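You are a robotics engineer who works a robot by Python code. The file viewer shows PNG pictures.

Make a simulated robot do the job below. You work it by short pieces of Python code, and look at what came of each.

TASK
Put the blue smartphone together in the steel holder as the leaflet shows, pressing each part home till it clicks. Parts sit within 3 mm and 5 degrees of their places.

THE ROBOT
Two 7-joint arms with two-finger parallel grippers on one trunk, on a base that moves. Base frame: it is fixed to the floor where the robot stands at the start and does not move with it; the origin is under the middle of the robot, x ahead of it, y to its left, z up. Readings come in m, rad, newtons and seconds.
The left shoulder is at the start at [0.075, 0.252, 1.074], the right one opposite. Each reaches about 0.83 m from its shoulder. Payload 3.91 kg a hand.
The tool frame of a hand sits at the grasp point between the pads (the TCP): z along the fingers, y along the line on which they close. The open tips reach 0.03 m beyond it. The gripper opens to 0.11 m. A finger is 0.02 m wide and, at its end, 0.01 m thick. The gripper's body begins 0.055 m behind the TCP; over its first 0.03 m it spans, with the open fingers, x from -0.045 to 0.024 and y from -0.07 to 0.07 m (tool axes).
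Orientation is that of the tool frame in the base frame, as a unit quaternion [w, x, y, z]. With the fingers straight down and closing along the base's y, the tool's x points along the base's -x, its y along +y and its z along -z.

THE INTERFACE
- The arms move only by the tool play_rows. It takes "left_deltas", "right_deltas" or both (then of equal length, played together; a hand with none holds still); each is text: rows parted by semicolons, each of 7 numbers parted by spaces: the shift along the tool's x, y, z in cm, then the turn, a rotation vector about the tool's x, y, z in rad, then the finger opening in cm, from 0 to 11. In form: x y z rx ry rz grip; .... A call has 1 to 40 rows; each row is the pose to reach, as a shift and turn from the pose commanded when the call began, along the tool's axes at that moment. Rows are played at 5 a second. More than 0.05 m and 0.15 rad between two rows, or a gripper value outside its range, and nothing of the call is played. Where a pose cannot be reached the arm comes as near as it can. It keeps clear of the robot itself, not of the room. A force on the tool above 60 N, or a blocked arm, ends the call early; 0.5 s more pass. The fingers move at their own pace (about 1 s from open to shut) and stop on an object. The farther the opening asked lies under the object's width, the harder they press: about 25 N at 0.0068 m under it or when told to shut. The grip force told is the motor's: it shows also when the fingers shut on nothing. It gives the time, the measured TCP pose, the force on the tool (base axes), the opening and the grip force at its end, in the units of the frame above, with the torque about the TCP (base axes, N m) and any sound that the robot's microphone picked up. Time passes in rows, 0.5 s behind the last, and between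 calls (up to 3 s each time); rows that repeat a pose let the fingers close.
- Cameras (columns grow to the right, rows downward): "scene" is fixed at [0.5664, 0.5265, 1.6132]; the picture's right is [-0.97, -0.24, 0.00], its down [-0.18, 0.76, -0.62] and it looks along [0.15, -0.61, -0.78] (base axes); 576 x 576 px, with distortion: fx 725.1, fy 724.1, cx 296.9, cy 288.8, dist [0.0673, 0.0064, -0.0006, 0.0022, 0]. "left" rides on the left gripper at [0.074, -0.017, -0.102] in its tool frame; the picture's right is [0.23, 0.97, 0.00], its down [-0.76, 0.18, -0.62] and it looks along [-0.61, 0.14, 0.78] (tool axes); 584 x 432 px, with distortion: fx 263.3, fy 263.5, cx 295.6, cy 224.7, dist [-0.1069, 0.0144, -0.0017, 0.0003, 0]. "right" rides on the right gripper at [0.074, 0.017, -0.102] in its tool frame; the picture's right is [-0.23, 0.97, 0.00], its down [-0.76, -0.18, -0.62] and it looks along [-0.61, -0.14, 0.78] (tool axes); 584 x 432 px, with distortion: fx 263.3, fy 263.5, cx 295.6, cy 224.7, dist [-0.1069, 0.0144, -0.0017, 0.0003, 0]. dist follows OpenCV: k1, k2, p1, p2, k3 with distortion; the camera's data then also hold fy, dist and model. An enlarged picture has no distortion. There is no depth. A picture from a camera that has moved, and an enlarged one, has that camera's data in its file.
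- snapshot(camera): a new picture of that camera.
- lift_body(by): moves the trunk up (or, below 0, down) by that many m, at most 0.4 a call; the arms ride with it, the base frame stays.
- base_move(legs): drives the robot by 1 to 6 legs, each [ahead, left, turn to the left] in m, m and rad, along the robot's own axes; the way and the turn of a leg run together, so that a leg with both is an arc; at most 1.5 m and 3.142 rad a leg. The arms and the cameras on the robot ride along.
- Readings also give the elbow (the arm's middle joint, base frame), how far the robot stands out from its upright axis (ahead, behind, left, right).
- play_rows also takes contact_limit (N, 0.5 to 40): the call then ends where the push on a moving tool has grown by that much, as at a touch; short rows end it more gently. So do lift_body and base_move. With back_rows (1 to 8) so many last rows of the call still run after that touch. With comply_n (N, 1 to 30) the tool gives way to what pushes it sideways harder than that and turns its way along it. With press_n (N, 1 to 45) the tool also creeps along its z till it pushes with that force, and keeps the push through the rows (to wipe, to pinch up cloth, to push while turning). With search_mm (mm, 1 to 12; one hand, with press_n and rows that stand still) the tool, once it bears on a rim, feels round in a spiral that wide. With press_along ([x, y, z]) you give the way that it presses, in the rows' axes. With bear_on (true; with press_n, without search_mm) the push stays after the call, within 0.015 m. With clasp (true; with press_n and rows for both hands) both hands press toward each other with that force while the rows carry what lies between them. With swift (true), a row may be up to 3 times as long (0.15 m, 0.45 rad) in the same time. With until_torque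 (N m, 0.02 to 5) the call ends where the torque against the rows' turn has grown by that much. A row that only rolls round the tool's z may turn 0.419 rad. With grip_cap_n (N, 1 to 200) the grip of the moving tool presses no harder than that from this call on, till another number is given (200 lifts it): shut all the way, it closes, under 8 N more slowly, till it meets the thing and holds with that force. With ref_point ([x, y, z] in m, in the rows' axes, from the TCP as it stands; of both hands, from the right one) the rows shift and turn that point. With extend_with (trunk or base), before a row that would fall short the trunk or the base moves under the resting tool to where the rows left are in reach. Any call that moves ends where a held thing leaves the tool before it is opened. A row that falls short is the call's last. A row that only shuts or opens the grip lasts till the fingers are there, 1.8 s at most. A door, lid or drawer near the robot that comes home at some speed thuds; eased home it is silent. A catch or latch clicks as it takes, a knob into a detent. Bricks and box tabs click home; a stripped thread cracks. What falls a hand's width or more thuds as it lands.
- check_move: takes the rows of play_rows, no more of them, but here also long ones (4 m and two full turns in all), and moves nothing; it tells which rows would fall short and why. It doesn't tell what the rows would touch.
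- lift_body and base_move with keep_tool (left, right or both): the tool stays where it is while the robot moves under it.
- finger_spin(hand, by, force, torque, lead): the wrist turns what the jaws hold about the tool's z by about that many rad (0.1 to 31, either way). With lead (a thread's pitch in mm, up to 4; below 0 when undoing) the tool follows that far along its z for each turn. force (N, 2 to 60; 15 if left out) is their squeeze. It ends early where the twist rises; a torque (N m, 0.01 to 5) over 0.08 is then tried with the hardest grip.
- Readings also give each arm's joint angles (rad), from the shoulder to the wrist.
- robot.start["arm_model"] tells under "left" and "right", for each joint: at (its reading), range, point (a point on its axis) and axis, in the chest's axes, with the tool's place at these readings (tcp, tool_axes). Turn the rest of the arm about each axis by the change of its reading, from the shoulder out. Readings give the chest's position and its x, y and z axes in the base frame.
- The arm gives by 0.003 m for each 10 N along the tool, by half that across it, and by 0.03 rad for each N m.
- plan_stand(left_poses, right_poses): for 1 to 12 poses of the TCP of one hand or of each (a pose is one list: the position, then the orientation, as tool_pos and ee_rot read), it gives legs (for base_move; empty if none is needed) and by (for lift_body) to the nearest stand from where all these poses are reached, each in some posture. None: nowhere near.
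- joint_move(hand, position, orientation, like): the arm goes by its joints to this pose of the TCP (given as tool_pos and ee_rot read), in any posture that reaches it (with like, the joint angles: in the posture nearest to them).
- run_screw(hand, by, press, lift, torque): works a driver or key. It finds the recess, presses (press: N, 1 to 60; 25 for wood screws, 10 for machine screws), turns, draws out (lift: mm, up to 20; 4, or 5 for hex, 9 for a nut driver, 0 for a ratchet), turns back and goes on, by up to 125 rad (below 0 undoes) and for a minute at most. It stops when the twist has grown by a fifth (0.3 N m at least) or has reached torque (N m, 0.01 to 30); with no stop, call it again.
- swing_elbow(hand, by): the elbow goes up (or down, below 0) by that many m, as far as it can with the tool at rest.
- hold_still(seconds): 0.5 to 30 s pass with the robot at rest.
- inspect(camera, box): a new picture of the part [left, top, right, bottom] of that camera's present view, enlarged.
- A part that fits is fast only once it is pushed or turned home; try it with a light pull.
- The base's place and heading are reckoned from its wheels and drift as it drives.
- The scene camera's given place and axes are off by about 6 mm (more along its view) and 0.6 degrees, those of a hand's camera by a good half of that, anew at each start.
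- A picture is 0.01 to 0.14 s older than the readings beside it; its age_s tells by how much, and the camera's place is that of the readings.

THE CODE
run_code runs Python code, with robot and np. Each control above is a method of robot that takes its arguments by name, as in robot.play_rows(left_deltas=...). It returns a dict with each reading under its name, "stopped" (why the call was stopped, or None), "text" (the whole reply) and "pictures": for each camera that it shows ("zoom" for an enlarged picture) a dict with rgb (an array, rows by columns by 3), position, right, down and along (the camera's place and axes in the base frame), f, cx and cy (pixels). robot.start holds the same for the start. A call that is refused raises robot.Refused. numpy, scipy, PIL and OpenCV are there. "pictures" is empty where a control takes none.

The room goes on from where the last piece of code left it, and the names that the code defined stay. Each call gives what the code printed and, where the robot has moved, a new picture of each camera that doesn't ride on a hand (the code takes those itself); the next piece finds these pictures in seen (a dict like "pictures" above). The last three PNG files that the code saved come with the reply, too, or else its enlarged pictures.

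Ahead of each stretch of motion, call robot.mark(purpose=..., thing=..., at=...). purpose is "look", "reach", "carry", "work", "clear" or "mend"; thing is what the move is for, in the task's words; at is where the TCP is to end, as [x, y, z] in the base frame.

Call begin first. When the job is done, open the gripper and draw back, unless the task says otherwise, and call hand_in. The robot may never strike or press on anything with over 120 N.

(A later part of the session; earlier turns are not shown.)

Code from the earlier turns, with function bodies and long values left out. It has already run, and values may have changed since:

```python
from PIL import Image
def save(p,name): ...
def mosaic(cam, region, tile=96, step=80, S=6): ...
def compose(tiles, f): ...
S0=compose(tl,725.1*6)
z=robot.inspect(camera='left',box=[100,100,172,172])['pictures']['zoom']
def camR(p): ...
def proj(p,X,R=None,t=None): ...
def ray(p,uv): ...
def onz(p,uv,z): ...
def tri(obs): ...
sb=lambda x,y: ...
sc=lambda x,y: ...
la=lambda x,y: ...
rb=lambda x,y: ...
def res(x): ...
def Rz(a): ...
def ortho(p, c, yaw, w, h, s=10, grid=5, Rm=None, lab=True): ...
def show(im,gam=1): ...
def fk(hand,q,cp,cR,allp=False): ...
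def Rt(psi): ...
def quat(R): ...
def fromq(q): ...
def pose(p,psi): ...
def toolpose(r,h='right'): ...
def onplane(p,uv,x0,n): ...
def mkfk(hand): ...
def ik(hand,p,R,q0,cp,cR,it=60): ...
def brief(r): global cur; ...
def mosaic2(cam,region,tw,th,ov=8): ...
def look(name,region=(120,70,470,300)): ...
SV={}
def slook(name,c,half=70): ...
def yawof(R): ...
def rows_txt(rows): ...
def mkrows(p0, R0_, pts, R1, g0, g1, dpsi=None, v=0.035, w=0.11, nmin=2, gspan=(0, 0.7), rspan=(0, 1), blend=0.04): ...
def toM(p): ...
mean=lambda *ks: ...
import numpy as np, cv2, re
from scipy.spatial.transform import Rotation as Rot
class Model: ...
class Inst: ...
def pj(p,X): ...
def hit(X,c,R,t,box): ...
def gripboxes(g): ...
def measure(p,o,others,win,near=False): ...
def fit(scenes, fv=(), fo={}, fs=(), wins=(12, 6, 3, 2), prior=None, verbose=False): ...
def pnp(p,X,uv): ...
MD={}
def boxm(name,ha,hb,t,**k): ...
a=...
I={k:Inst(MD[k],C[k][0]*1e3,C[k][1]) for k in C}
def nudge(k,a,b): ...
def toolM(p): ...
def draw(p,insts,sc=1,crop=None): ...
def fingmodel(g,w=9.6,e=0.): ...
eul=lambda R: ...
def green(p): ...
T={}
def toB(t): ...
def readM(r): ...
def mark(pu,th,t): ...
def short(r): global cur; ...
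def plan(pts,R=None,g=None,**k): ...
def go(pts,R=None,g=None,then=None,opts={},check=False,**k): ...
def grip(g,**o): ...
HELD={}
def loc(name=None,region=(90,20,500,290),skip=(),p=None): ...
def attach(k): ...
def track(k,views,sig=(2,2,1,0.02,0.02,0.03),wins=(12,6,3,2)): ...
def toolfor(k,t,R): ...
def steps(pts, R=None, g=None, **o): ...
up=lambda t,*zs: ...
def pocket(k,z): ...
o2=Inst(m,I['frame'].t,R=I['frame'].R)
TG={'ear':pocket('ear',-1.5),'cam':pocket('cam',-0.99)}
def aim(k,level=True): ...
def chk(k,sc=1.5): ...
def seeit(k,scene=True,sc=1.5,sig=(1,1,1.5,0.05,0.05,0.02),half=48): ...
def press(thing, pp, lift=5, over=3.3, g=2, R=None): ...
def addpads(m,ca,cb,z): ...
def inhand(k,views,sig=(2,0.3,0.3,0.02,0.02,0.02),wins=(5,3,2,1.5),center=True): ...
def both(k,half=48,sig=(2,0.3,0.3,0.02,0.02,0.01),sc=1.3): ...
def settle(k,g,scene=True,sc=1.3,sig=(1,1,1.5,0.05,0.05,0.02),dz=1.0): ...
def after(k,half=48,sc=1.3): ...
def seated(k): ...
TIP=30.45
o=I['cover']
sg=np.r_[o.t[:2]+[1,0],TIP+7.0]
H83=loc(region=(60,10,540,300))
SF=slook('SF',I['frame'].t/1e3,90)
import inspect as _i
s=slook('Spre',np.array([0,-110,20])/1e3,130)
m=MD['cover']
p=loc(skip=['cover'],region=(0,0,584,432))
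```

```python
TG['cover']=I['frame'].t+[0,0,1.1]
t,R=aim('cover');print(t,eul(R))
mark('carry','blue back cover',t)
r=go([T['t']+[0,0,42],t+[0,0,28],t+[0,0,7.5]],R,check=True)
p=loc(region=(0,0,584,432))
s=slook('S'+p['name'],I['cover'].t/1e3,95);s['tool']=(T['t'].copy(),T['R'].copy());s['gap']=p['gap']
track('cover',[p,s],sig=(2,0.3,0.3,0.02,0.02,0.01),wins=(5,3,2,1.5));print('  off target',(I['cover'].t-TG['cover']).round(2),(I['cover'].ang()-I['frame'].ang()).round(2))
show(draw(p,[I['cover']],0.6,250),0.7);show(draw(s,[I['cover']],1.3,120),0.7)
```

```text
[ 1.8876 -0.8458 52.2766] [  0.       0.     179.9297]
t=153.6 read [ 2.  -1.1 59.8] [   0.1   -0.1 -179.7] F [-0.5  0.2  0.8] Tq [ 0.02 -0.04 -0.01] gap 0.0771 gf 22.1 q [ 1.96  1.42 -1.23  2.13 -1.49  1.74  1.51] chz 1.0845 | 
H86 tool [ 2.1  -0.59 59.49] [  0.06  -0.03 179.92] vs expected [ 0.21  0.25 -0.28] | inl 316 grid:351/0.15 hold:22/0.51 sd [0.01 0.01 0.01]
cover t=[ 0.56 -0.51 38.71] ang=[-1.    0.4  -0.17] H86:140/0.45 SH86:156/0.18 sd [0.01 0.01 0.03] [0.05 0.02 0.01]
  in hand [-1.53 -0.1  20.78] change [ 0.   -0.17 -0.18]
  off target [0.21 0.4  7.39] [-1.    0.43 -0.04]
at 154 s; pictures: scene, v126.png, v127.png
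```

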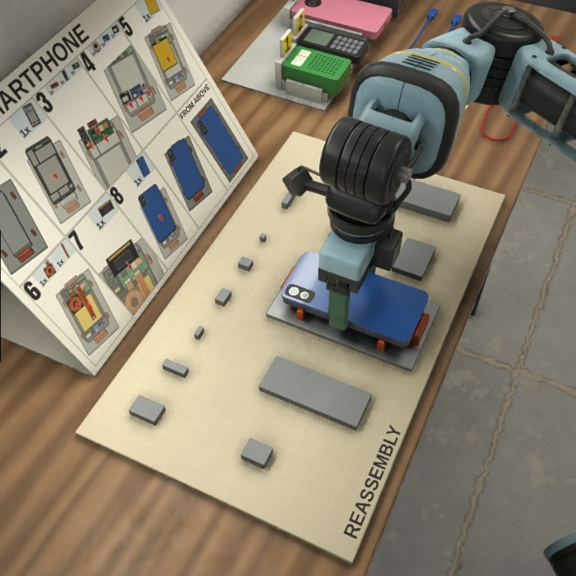

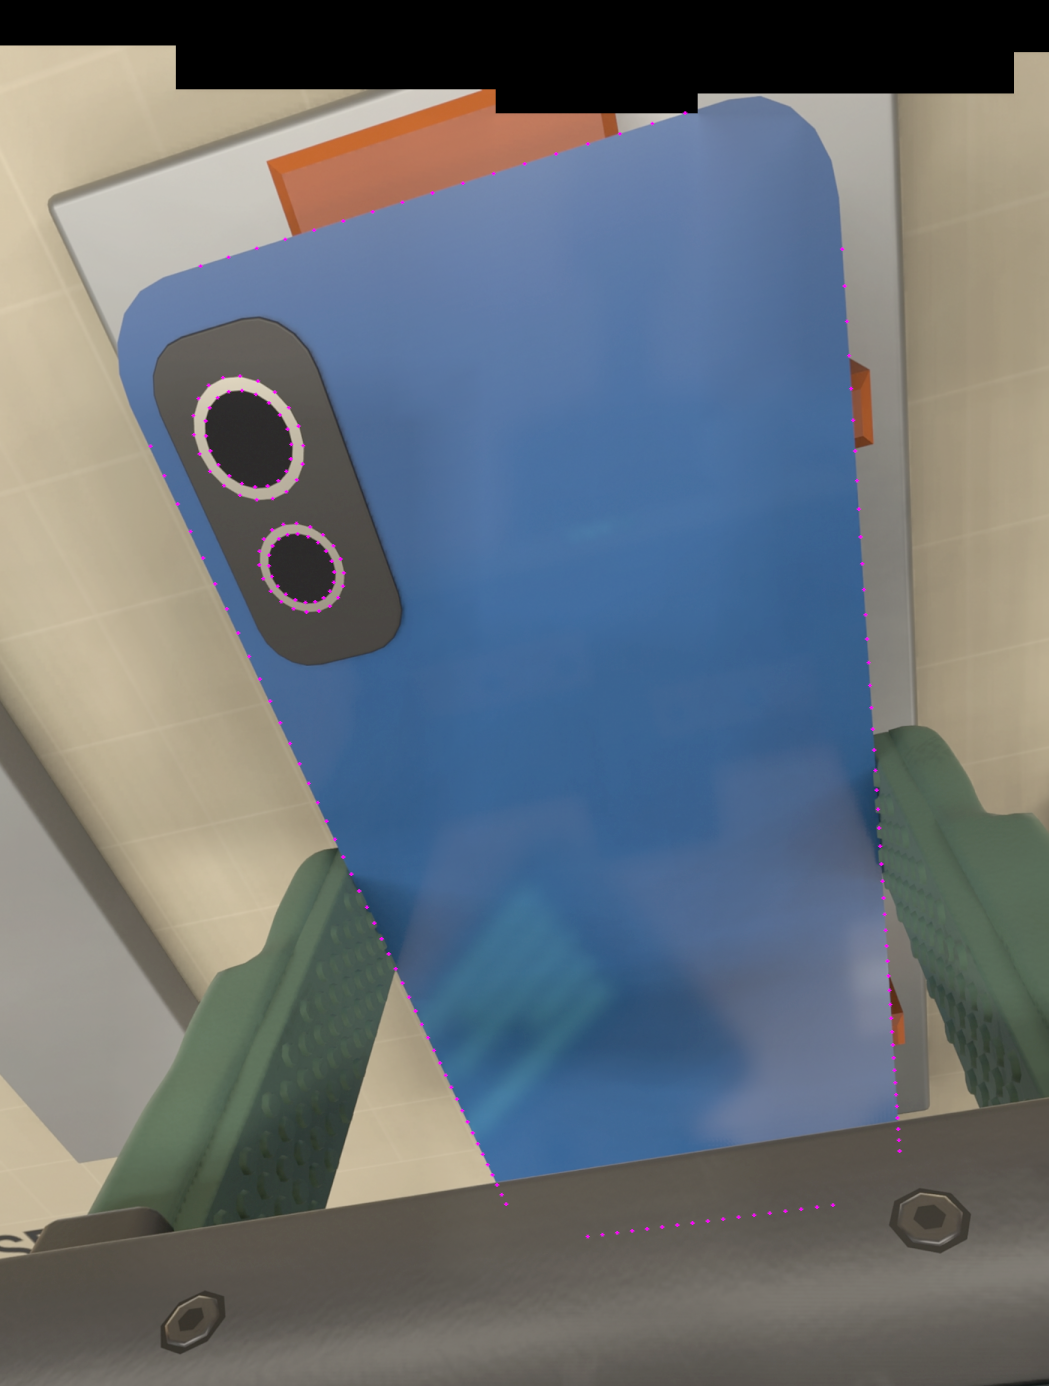

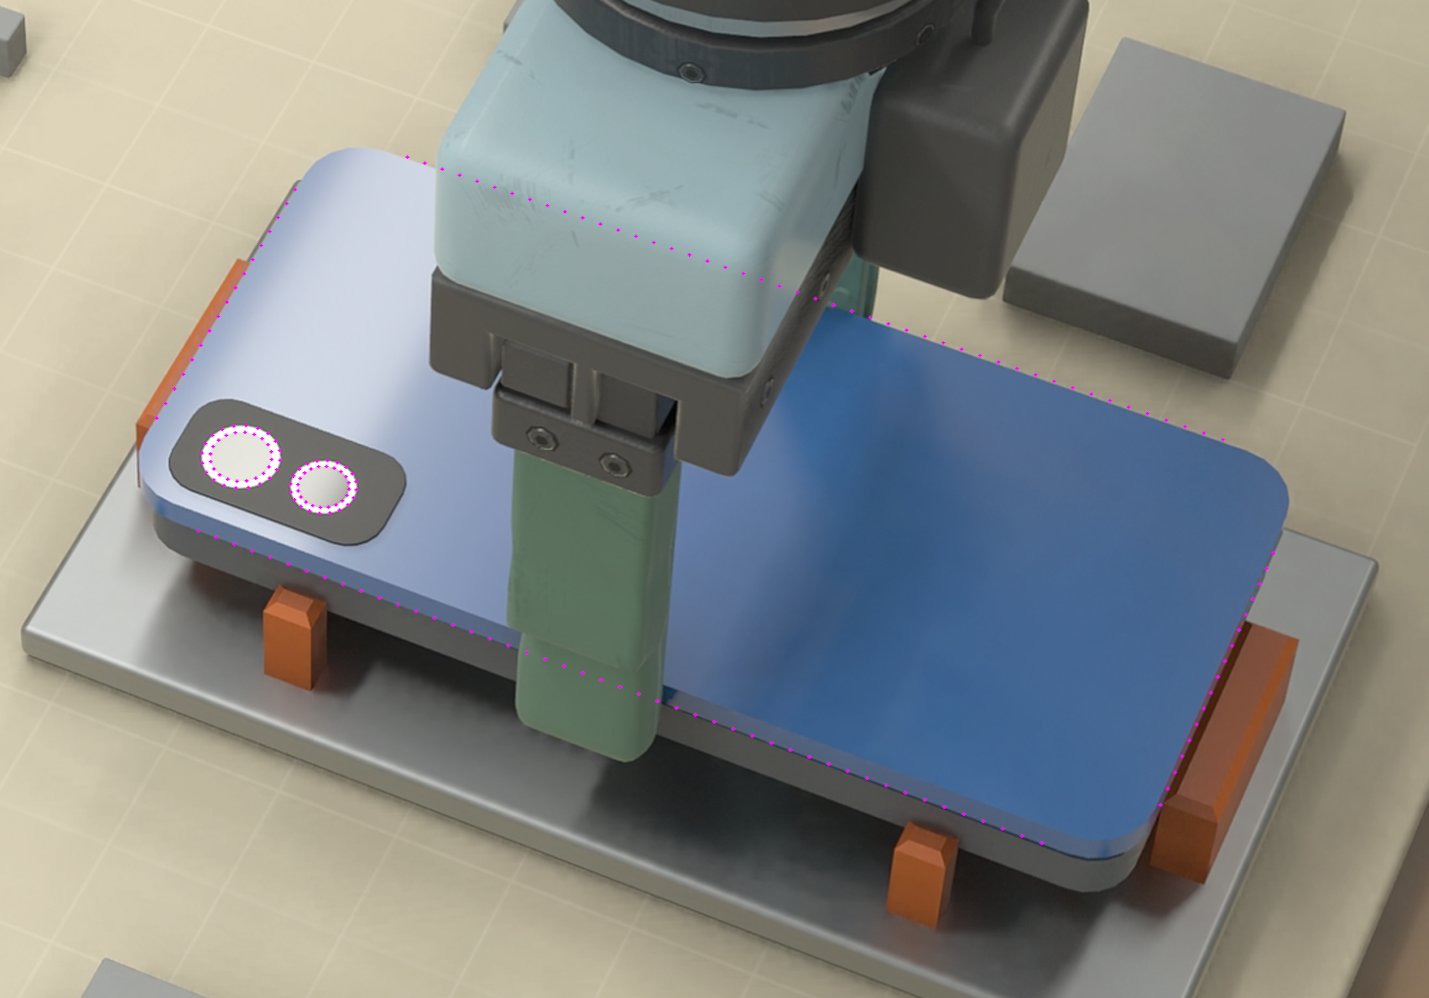

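```python
sv=(HELD['cover'][0].copy(),HELD['cover'][1].copy())
for views,sig in (([p],(2,0.5,0.02,0.0005,0.01,0.01)),([p],(2,0.5,1,0.0005,0.01,0.01)),([s],(2,1,0.02,0.0005,0.01,0.01)),([s],(2,1,0.02,0.02,0.01,0.01)),([p,s],(2,1,1,0.0005,0.01,0.01))):
    o=I['cover'].copy();o.t=T['t']+T['R']@np.array([-1.54,0,20.96]);o.R=Rz(np.radians(-0.13))
    s_=fit([(v,[o],[]) for v in views],fo={o:sig},wins=(8,5,3,2,1.5))
    print(o,' '.join('%s:%d/%.2f'%(x[0],x[2],x[3]) for x in s_),'off',(o.t-TG['cover']).round(2),'inhand',((o.t-T['t'])@T['R']).round(2))
print(I.get('hold'), [k for k in I])
show(draw(s,[o],1.3,120),0.7)
```

```text
cover t=[ 0.58 -0.68 38.54] ang=[ 0.01  0.3  -0.13] H86:154/0.24 off [0.23 0.23 7.23] inhand [-1.51  0.07 20.95]
cover t=[ 0.58 -0.68 38.56] ang=[ 0.    0.31 -0.13] H86:154/0.23 off [0.23 0.23 7.24] inhand [-1.51  0.07 20.94]
cover t=[ 0.43 -0.26 38.54] ang=[-0.02 -0.03  0.11] SH86:157/0.14 off [0.08 0.66 7.22] inhand [-1.66 -0.36 20.96]
cover t=[ 0.48 -0.43 38.54] ang=[-0.53  0.03  0.06] SH86:160/0.11 off [0.13 0.48 7.22] inhand [-1.61 -0.18 20.95]
cover t=[ 0.59 -0.61 38.38] ang=[-0.02  0.5  -0.05] H86:135/0.46 SH86:153/0.31 off [0.24 0.3  7.06] inhand [-1.5  -0.   21.11]
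hold t=[ 0.37 -0.92 21.45] ang=[-0.    0.   -0.12] ['mb', 'sub', 'spk', 'ear', 'mot', 'cam', 'coil', 'sh', 'bat', 'flex', 'grid', 'frame', 'hold', 'cover', 'fstand']
at 154 s; pictures: v128.png
```

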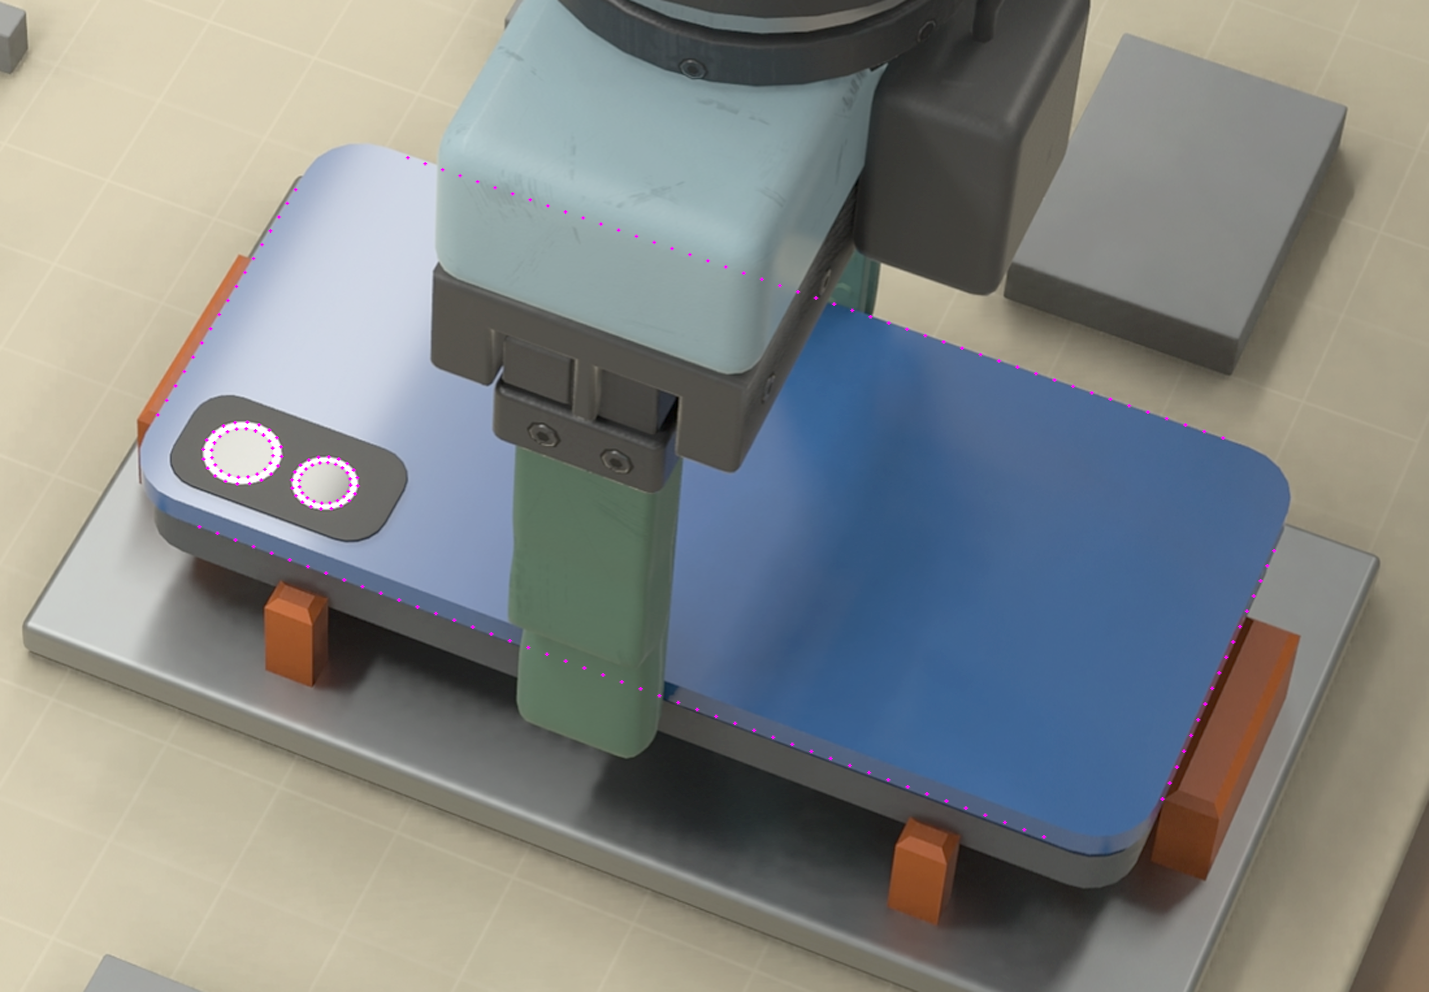

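```python
HELD['cover']=(np.array([-1.55,0.0,21.1]),T['R'].T@Rz(np.radians(-0.10))@Rot.from_euler('y',0.3,degrees=True).as_matrix())
seat=np.r_[T['t'][:2]+[-0.12,-0.25],TG['cover'][2]+21.1];print(seat)
mark('carry','blue back cover',seat)
r=steps(up(seat,5.5,3.8,2.2,0.8))
cmd=(T['t'].copy(),T['R'].copy())
p=loc(region=(0,0,584,432))
s=slook('S'+p['name'],I['cover'].t/1e3,95);s['tool']=(T['t'].copy(),T['R'].copy());s['gap']=p['gap']
def cfit():
    for views,sig in (([p],(2,0.5,1,0.0005,0.01,0.01)),([s],(2,0.02,2,0.0005,0.02,0.0005)),([p,s],(2,1,1,0.0005,0.01,0.01))):
        o=I['cover'].copy()
        s_=fit([(v,[o],[]) for v in views],fo={o:sig},wins=(12,8,5,3,2,1.5))
        print(o,' '.join('%s:%d/%.2f'%(x[0],x[2],x[3]) for x in s_),'off',(o.t-TG['cover']).round(2),'inhand',((o.t-T['t'])@T['R']).round(2))
    return o
o=cfit()
show(draw(s,[o],1.3,120),0.7)
```

```text
[ 1.9823 -0.8446 52.4189]
t=154.8 read [ 1.2 -0.8 53.5] [   0.     0.  -179.7] F [-0.7  0.1  1. ] Tq [ 0.02 -0.03  0.05] gap 0.0771 gf 22.1 q [ 1.95  1.42 -1.24  2.13 -1.5   1.73  1.5 ] chz 1.0845 | 
H87 tool [ 1.82 -1.   53.7 ] [  0.01   0.02 179.92] vs expected [-0.16 -0.15  0.48] | inl 304 grid:343/0.16 hold:25/0.55 sd [0.01 0.01 0.01]
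cover t=[ 0.31 -1.06 32.78] ang=[ 0.05  0.27 -0.13] H87:153/0.24 off [-0.04 -0.15  1.46] inhand [-1.51  0.06 20.92]
cover t=[ 0.37 -0.99 32.18] ang=[ 0.03  0.08 -0.06] SH87:143/0.14 off [ 0.02 -0.08  0.87] inhand [-1.45 -0.01 21.51]
cover t=[ 0.33 -1.   32.62] ang=[ 0.03  0.45 -0.05] H87:136/0.43 SH87:143/0.31 off [-0.02 -0.09  1.3 ] inhand [-1.49  0.   21.07]
at 155 s; pictures: scene, v129.png
```

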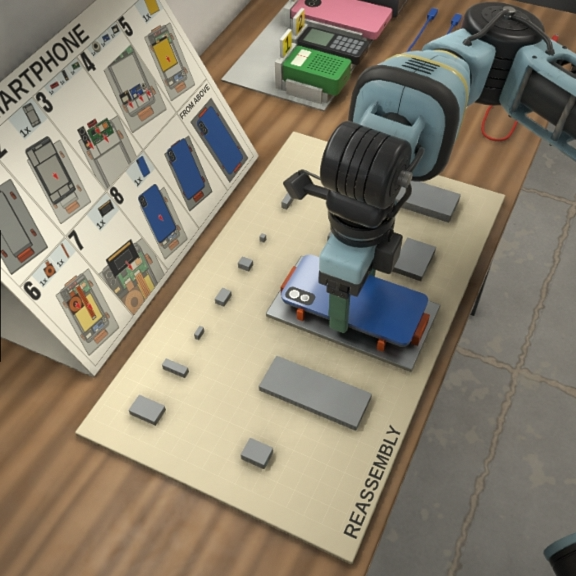

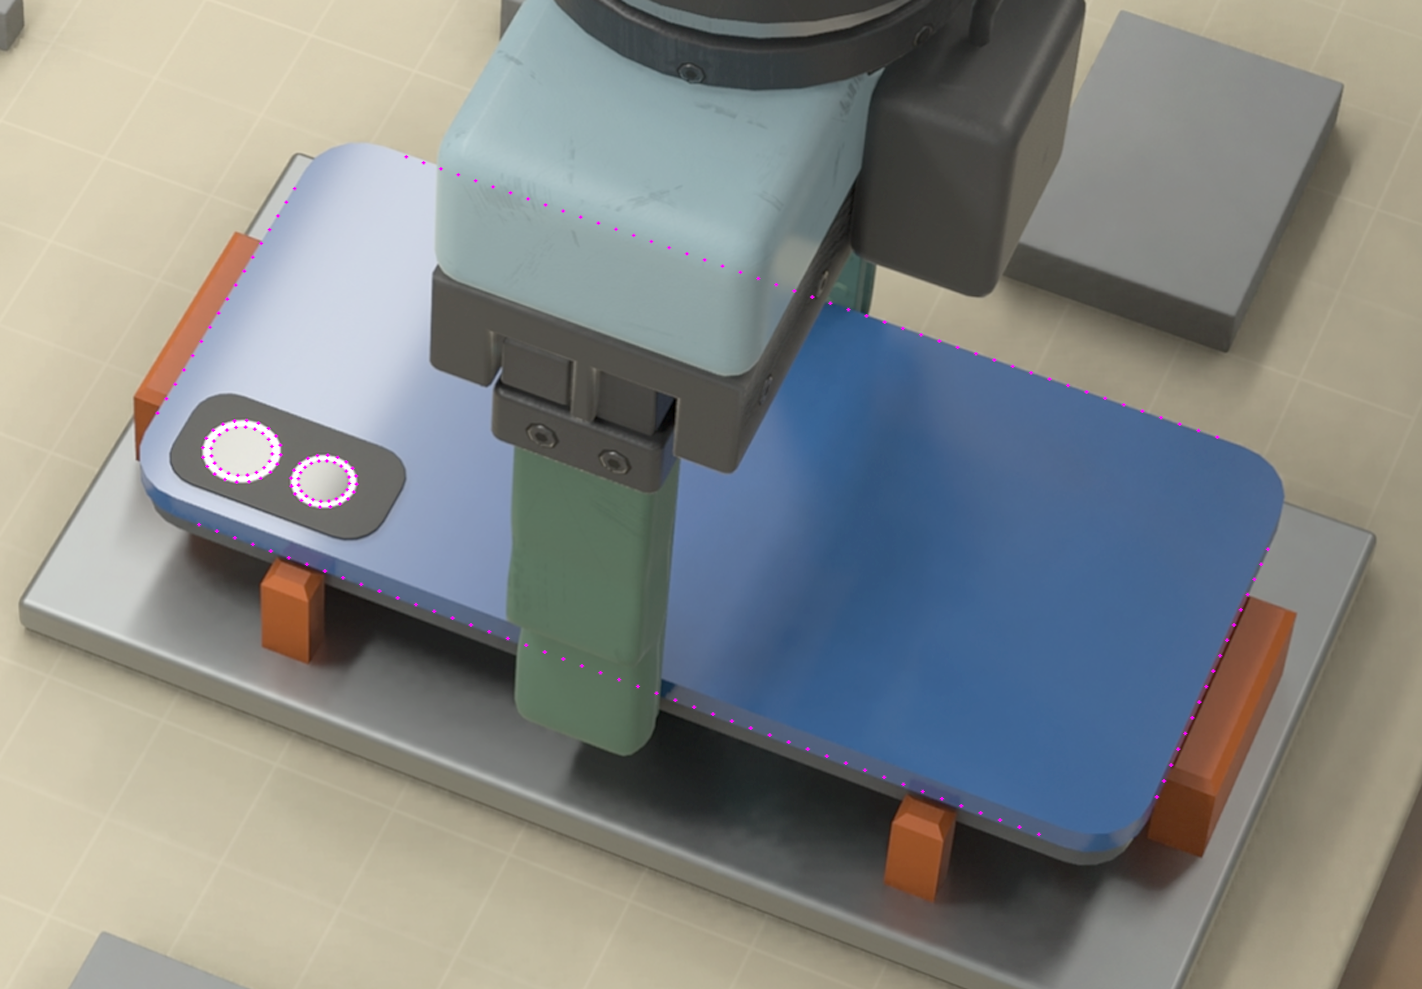

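```python
T['t'],T['R']=cmd[0].copy(),cmd[1].copy()
mark('work','blue back cover',seat)
r=steps(up(seat,-0.6,-2,-3.2,-4.2))
print(r['text'])
cmd=(T['t'].copy(),T['R'].copy());T['t']=T['t']+[0,0,4]
p=loc(region=(0,0,584,432))
s=slook('S'+p['name'],I['cover'].t/1e3,95);s['tool']=(T['t'].copy(),T['R'].copy());s['gap']=p['gap']
o=cfit()
show(draw(s,[o],1.3,120),0.7)
```

```text
t=155.7 read [ 1.2 -1.7 52.8] [  -0.4    0.3 -179.8] F [ 0.2 -1.6  9.7] Tq [ 0.14 -0.    0.01] gap 0.0771 gf 21.8 q [ 1.95  1.43 -1.24  2.14 -1.51  1.72  1.5 ] chz 1.0849 | heard: snap
time_s: 155.7
left_tool_pos: [0.3533, 0.5807, 1.2099]
left_ee_rot: [0.001, -0.301, 0.954, 0.0]
left_wrist_force: [-0.3, -0.1, 0.9]
left_wrist_torque: [0.0, 0.03, -0.03]
left_finger_gap: 0.11
left_gripper_force: 0.1
left_joint angles: [2.826, 0.637, -1.665, 1.351, -1.063, 2.002, -2.34]
left_elbow: [0.0797, 0.6064, 1.255]
right_tool_pos: [0.6426, -0.0095, 0.9303]
right_ee_rot: [-0.003, 0.996, -0.089, 0.003]
right_wrist_force: [-0.1, -1.6, 9.7]
right_wrist_torque: [0.14, -0.03, 0.01]
right_finger_gap: 0.0771
right_gripper_force: 21.8
right_joint angles: [1.948, 1.426, -1.236, 2.138, -1.506, 1.716, 1.501]
right_elbow: [0.5392, -0.2955, 1.0711]
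right joints allow a turn about the tool's z of: [1.396, -4.363]
trunk travel left (down, up): [-0.338, 0.177]
robot x, y, heading: [0.086, 0.0889, 0.612]
stands out: [0.555, 0.309, 0.497, 0.647]
chest position: [0.1313, 0.1221, 1.0849]
chest axes: [[0.6987, 0.4894, -0.5218], [-0.5739, 0.8189, -0.0003], [0.4272, 0.2997, 0.8531]]
heard: snap
H88 tool [ 1.79 -1.1  52.47] [ -0.36   0.19 179.92] vs expected [-0.19 -0.25  0.25] | inl 295 grid:337/0.16 hold:23/0.74 sd [0.01 0.01 0.01]
cover t=[ 0.35 -1.03 31.56] ang=[ 0.43  0.04 -0.13] H88:154/0.25 off [ 0.   -0.12  0.24] inhand [-1.51  0.07 20.91]
cover t=[ 0.43 -0.96 30.97] ang=[ 0.41 -0.14 -0.06] SH88:145/0.15 off [ 0.08 -0.05 -0.35] inhand [-1.44  0.   21.49]
cover t=[ 0.38 -0.97 31.4 ] ang=[ 0.41  0.21 -0.05] H88:135/0.44 SH88:143/0.24 off [ 0.03 -0.06  0.08] inhand [-1.49  0.01 21.06]
at 156 s; pictures: scene, v130.png
```

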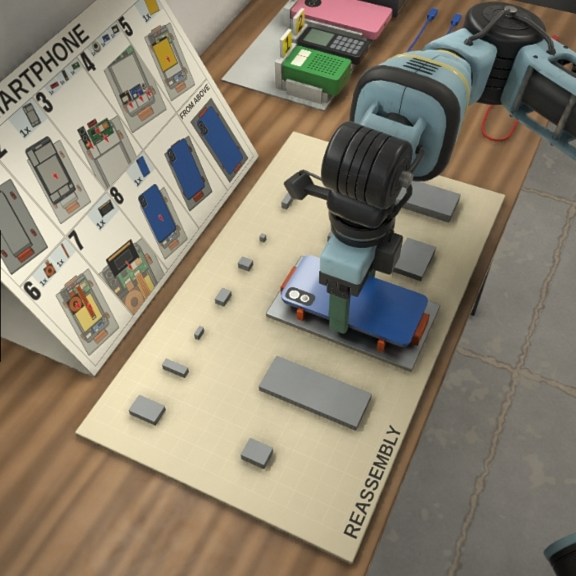

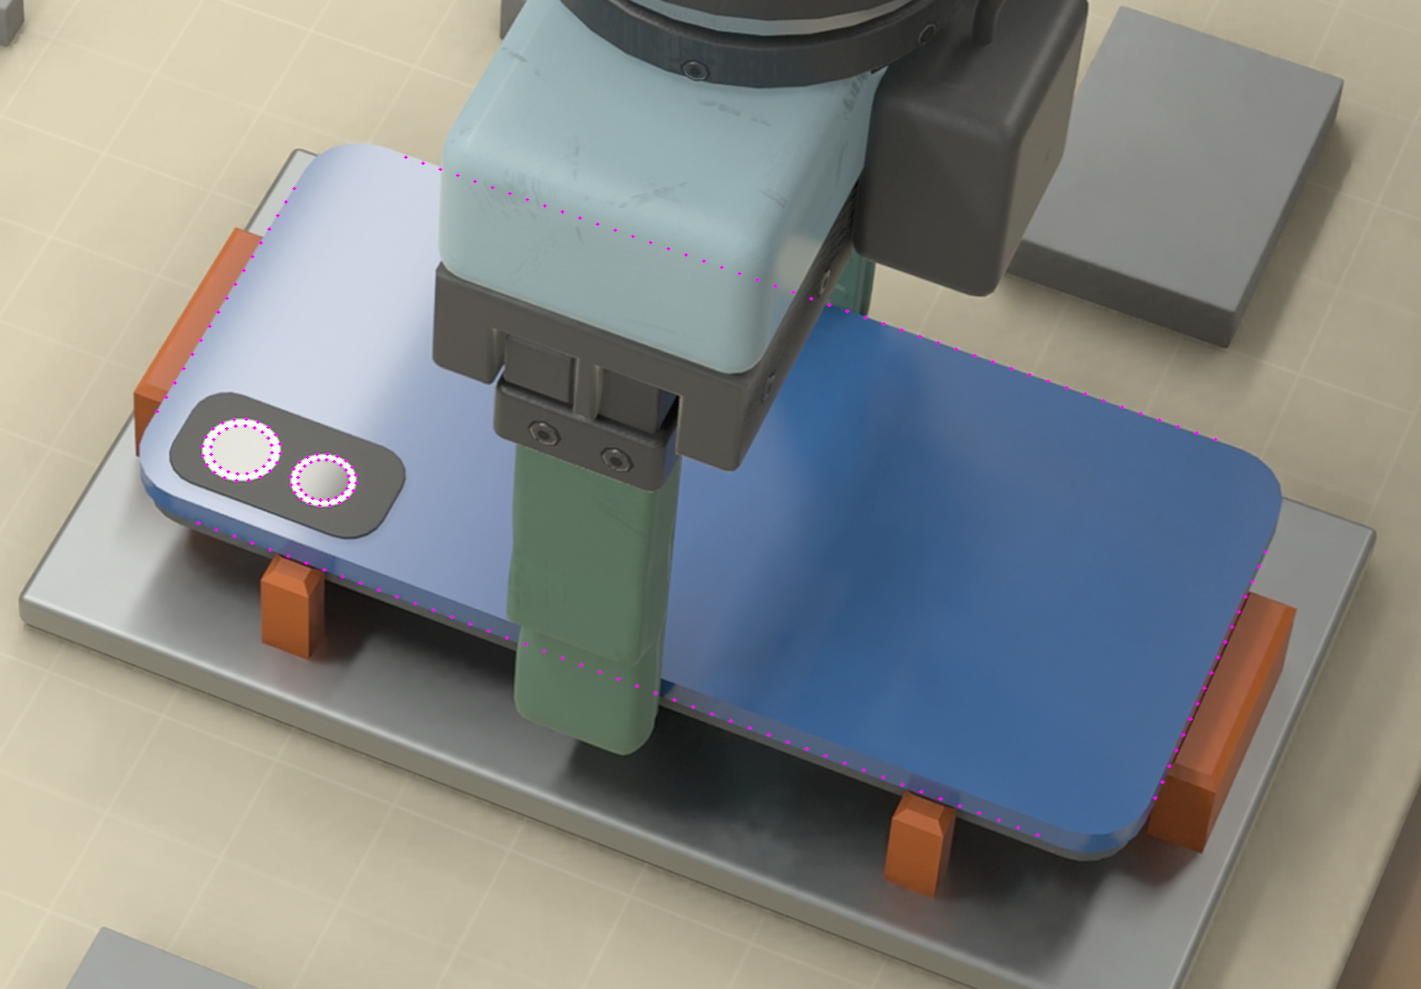

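```python
T['t'],T['R']=cmd[0].copy(),cmd[1].copy()
mark('work','blue back cover',seat+[0,0,1.7])
r=steps(up(seat,-1.2,1.7))
cmd=(T['t'].copy(),T['R'].copy());T['t']=T['t']-[0,0,1.3]
p=loc(region=(0,0,584,432))
s=slook('S'+p['name'],I['cover'].t/1e3,95);s['tool']=(T['t'].copy(),T['R'].copy());s['gap']=p['gap']
o=cfit()
show(draw(s,[o],1.3,120),0.7)
```

```text
t=156.3 read [ 1.2 -1.7 52.8] [  -0.4    0.2 -179.8] F [-1.3 -0.9 -6.1] Tq [ 0.27 -0.19 -0.01] gap 0.0771 gf 22.1 q [ 1.95  1.43 -1.23  2.14 -1.51  1.72  1.5 ] chz 1.0843 | 
H89 tool [ 1.81 -1.1  52.49] [ -0.35   0.16 179.93] vs expected [-0.17 -0.25 -0.32] | inl 291 grid:341/0.15 hold:21/0.68 sd [0.01 0.01 0.01]
cover t=[ 0.36 -1.03 31.58] ang=[ 0.42  0.07 -0.12] H89:153/0.24 off [ 0.01 -0.12  0.26] inhand [-1.52  0.07 20.91]
cover t=[ 0.44 -0.97 30.99] ang=[ 0.4  -0.11 -0.06] SH89:145/0.16 off [ 0.09 -0.05 -0.33] inhand [-1.44  0.   21.5 ]
cover t=[ 0.38 -0.97 31.42] ang=[ 0.4   0.24 -0.04] H89:133/0.43 SH89:144/0.23 off [ 0.03 -0.06  0.1 ] inhand [-1.49  0.01 21.07]
at 156 s; pictures: scene, v131.png
```

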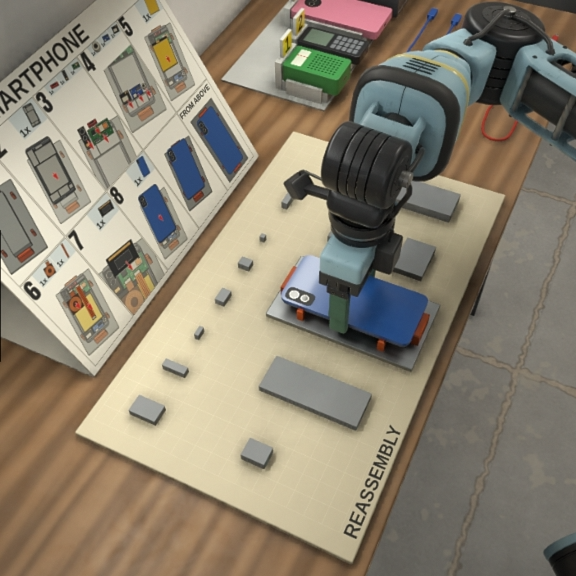

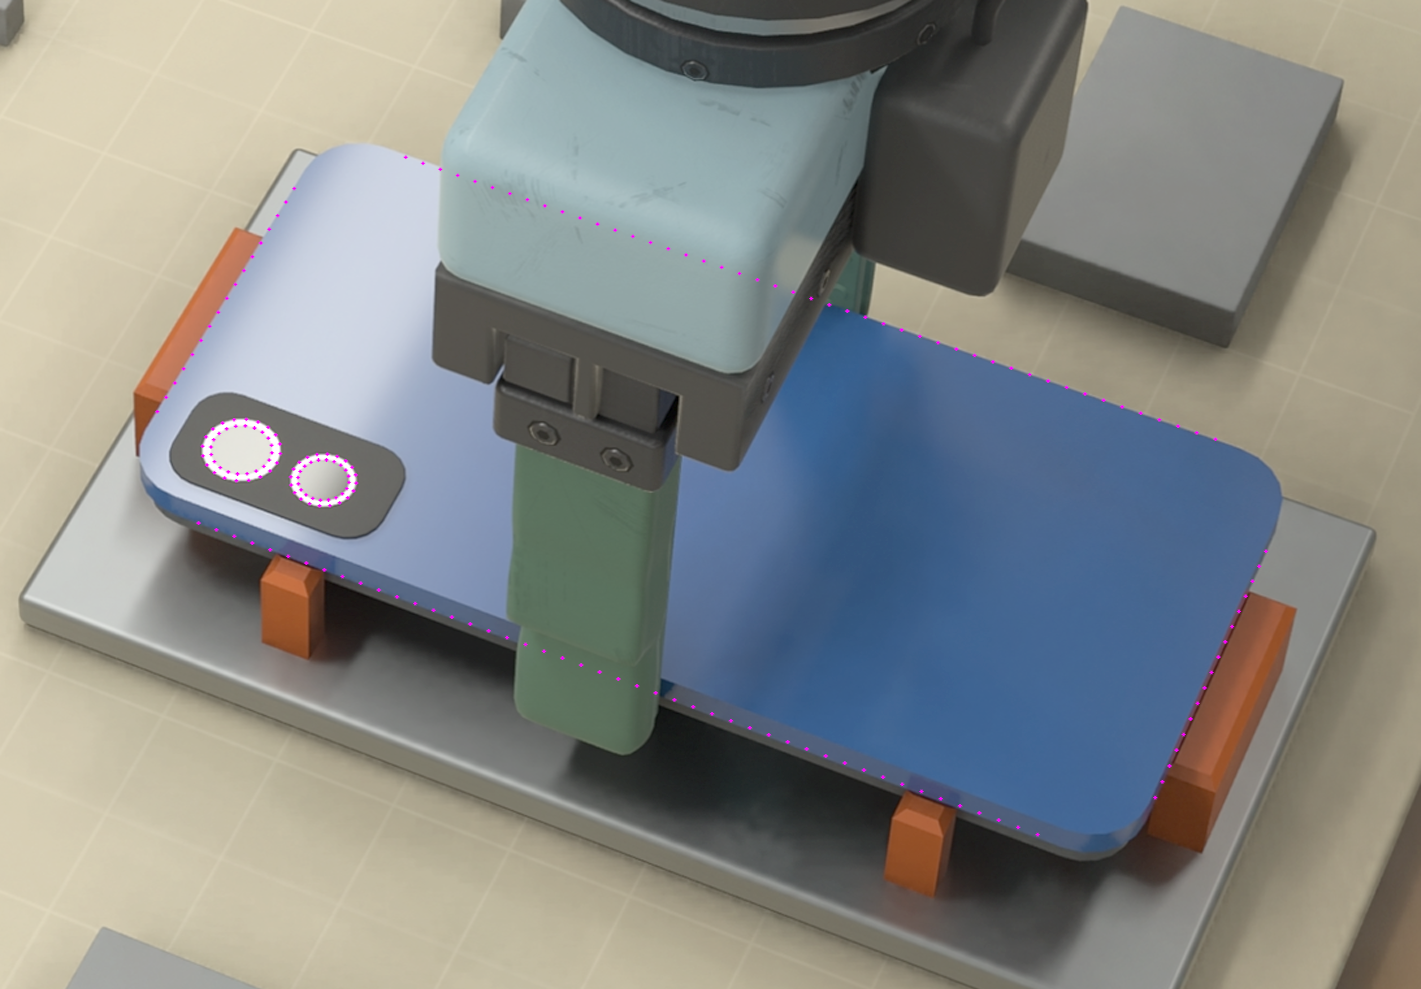

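```python
T['t'],T['R']=cmd[0].copy(),cmd[1].copy()
end=seat+[-30,-50,150]
mark('clear','blue back cover',end)
r=steps(up(seat,0.6,0.6),g=[94,94])
assert r['right_finger_gap']>0.085
del HELD['cover'];I['cover']=o
r=go([seat+[0,0,70],end],None,100,check=True)
s=slook('Sfin',o.t/1e3,110)
o2=o.copy();s_=fit([(s,[o2],[])],fo={o2:(2,0.3,2,0.01,0.02,0.01)},wins=(8,5,3,2,1.5));print(o2,(o2.t-TG['cover']).round(2),[(x[2],x[3]) for x in s_])
from PIL import Image
Image.fromarray(np.asarray(s['rgb']).astype('uint8')).save('fin1.png')
z=robot.inspect(camera='scene',box=[0,0,280,380]);Image.fromarray(z['pictures']['zoom']['rgb']).save('fin2.png')
a=robot.start['pictures']['scene']['rgb'];b=robot.snapshot(camera='scene')['pictures']['scene']['rgb']
Image.fromarray(np.hstack([a,b])).resize((1728,864)).save('fin3.png')
```

```text
t=156.8 read [ 1.4 -0.5 54.3] [   0.1    0.  -179.8] F [ 0.3  1.2 -0.1] Tq [-0.01  0.03  0.  ] gap 0.0943 gf 0.1 q [ 1.95  1.42 -1.23  2.13 -1.5   1.73  1.5 ] chz 1.0845 | 
Traceback (most recent call last):
  File "code95", line 7, in <module>
    r=go([seat+[0,0,70],end],None,100,check=True)
  File "code22", line 25, in go
    if 'every row is in reach' not in c: raise Exception(c)
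                                         ^^^^^^^^^^^^^^^^^^
Exception: right hand would fall short: row 7 (row 7: joint 1, 6 at its end (1 is at the shoulder); short by 0.006 m and 0.0 rad; another posture of the arm reaches the last pose; with extend_with the robot looks for a place from which the rows are in reach)
at 157 s; pictures: scene
```

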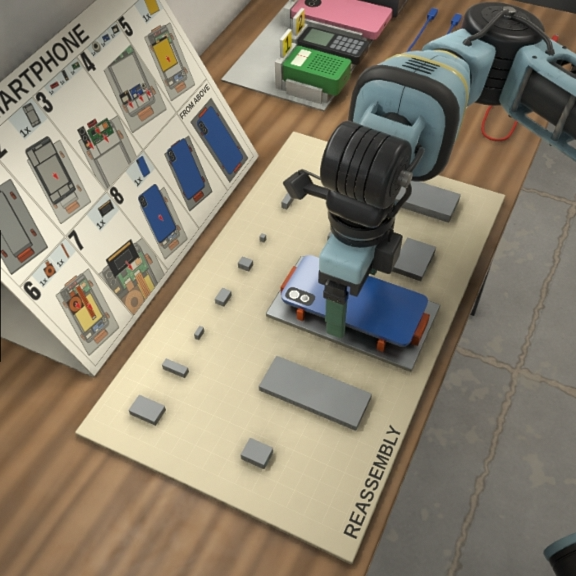

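```python
end=seat+[-10,-50,120]
mark('clear','blue back cover',end)
r=go([seat+[0,0,65],end],None,100,check=True)
s=slook('Sfin',o.t/1e3,110)
o2=o.copy();s_=fit([(s,[o2],[])],fo={o2:(2,0.3,2,0.01,0.02,0.01)},wins=(8,5,3,2,1.5));print(o2,(o2.t-TG['cover']).round(2),[(x[2],x[3]) for x in s_])
from PIL import Image
Image.fromarray(np.asarray(s['rgb']).astype('uint8')).save('fin1.png')
z=robot.inspect(camera='scene',box=[0,0,280,380]);Image.fromarray(z['pictures']['zoom']['rgb']).save('fin2.png')
a=robot.start['pictures']['scene']['rgb'];b=robot.snapshot(camera='scene')['pictures']['scene']['rgb']
Image.fromarray(np.hstack([a,b])).resize((1728,864)).save('fin3.png')
```

```text
t=158.5 read [ -9.1 -48.6 172.5] [   0.2   -0.1 -179.9] F [ 1.1  0.5 -0.7] Tq [-0.01  0.03 -0.02] gap 0.0996 gf 0.1 q [ 2.49  1.48 -1.4   2.09 -1.25  2.01  1.48] chz 1.0848 | 
cover t=[ 0.98 -2.11 29.69] ang=[-0.26 -0.01 -0.14] [ 0.63 -1.2  -1.63] [(206, 0.10082496250620822)]
at 158 s; pictures: scene, fin1.png, fin2.png, fin3.png
```

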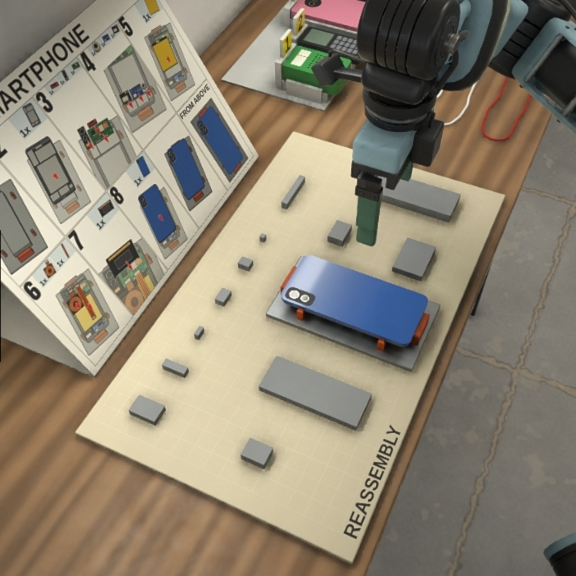

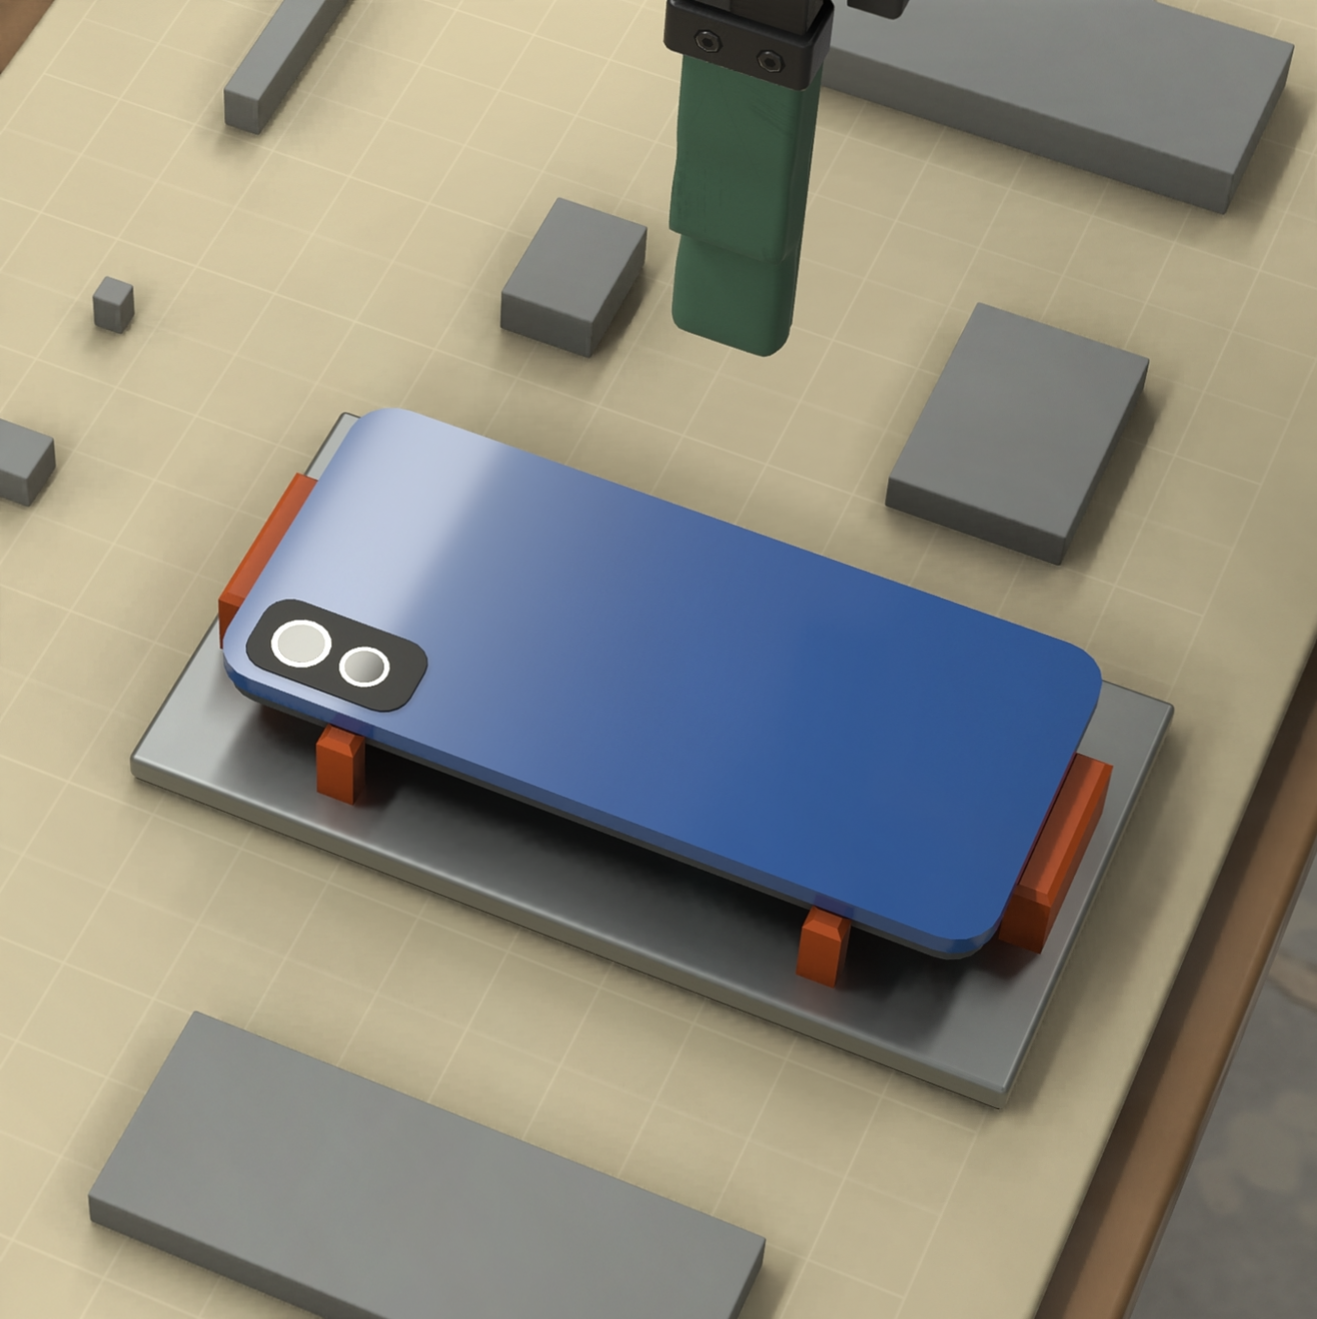

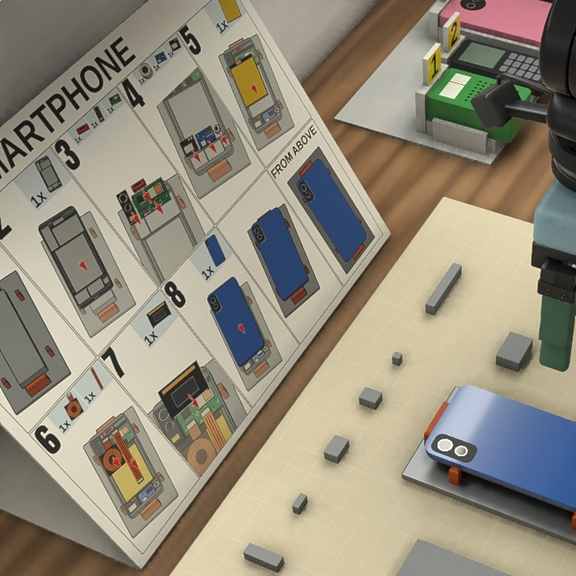

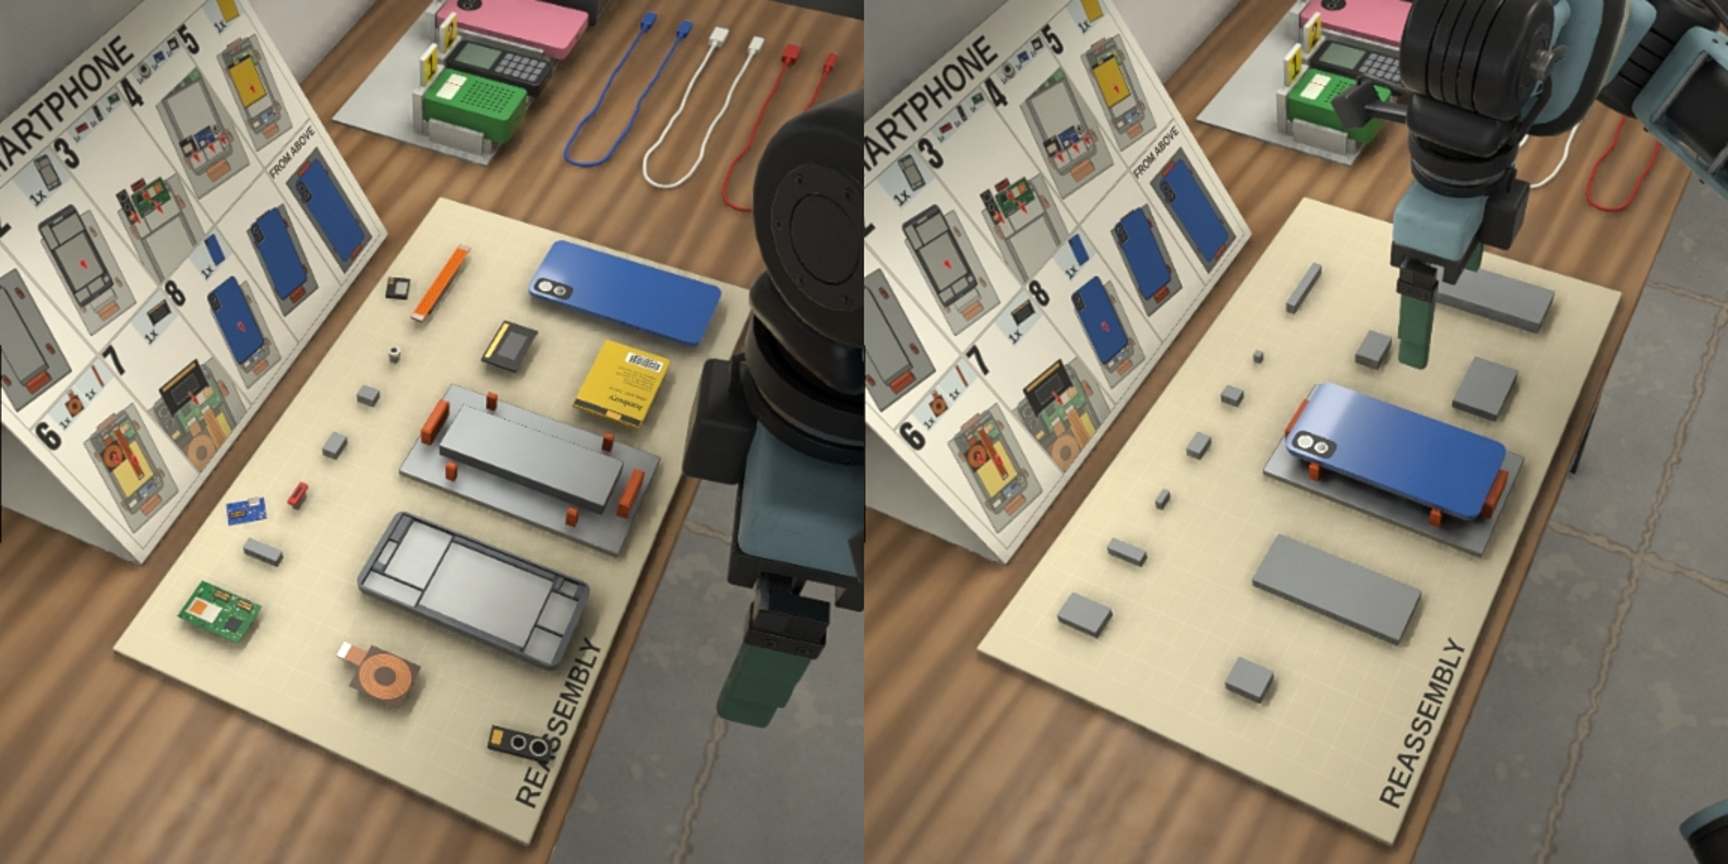

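```python
for nm in ('SH89','Sfin'):
    o3=o.copy();s_=fit([(SV[nm],[o3],[])],fo={o3:(2,0.005,2,0.0005,0.02,0.0005)},wins=(8,5,3,2,1.5));print(nm,o3,(o3.t-TG['cover']).round(2),[(x[2],round(x[3],2)) for x in s_])
ray=o.t-S0['t']*1e3;ray/=np.linalg.norm(ray);d=o2.t-o3.t;print('along ray',d@ray,'across',np.linalg.norm(d-ray*(d@ray)))
p=loc(region=(0,0,584,432))
o4=o.copy();s_=fit([(p,[o4],[]),(SV['Sfin'],[o4],[])],fo={o4:(2,2,2,0.01,0.02,0.01)},wins=(8,5,3,2,1.5));print(o4,(o4.t-TG['cover']).round(2),[(x[2],round(x[3],2)) for x in s_])
show(draw(p,[o4],1,200),0.7)
```

```text
SH89 cover t=[ 0.44 -0.97 30.98] ang=[ 0.39 -0.15 -0.02] [ 0.09 -0.06 -0.33] [(144, 0.15)]
Sfin cover t=[ 0.4  -0.97 31.31] ang=[ 0.27 -0.   -0.03] [ 0.05 -0.06 -0.01] [(192, 0.31)]
along ray 2.056953885688085 across 0.19755656525339055
H90 tool [ -8.83 -50.39 173.1 ] [  0.15  -0.03 179.87] vs expected [-0.81  0.46  0.69] | inl 788 grid:643/0.12 hold:63/0.30 cover:173/0.29 sd [0.02 0.01 0.01]
cover t=[ 0.34 -0.85 31.45] ang=[-0.02  0.05 -0.19] [-0.01  0.06  0.13] [(193, 0.34), (193, 0.09)]
at 158 s; pictures: v132.png
```

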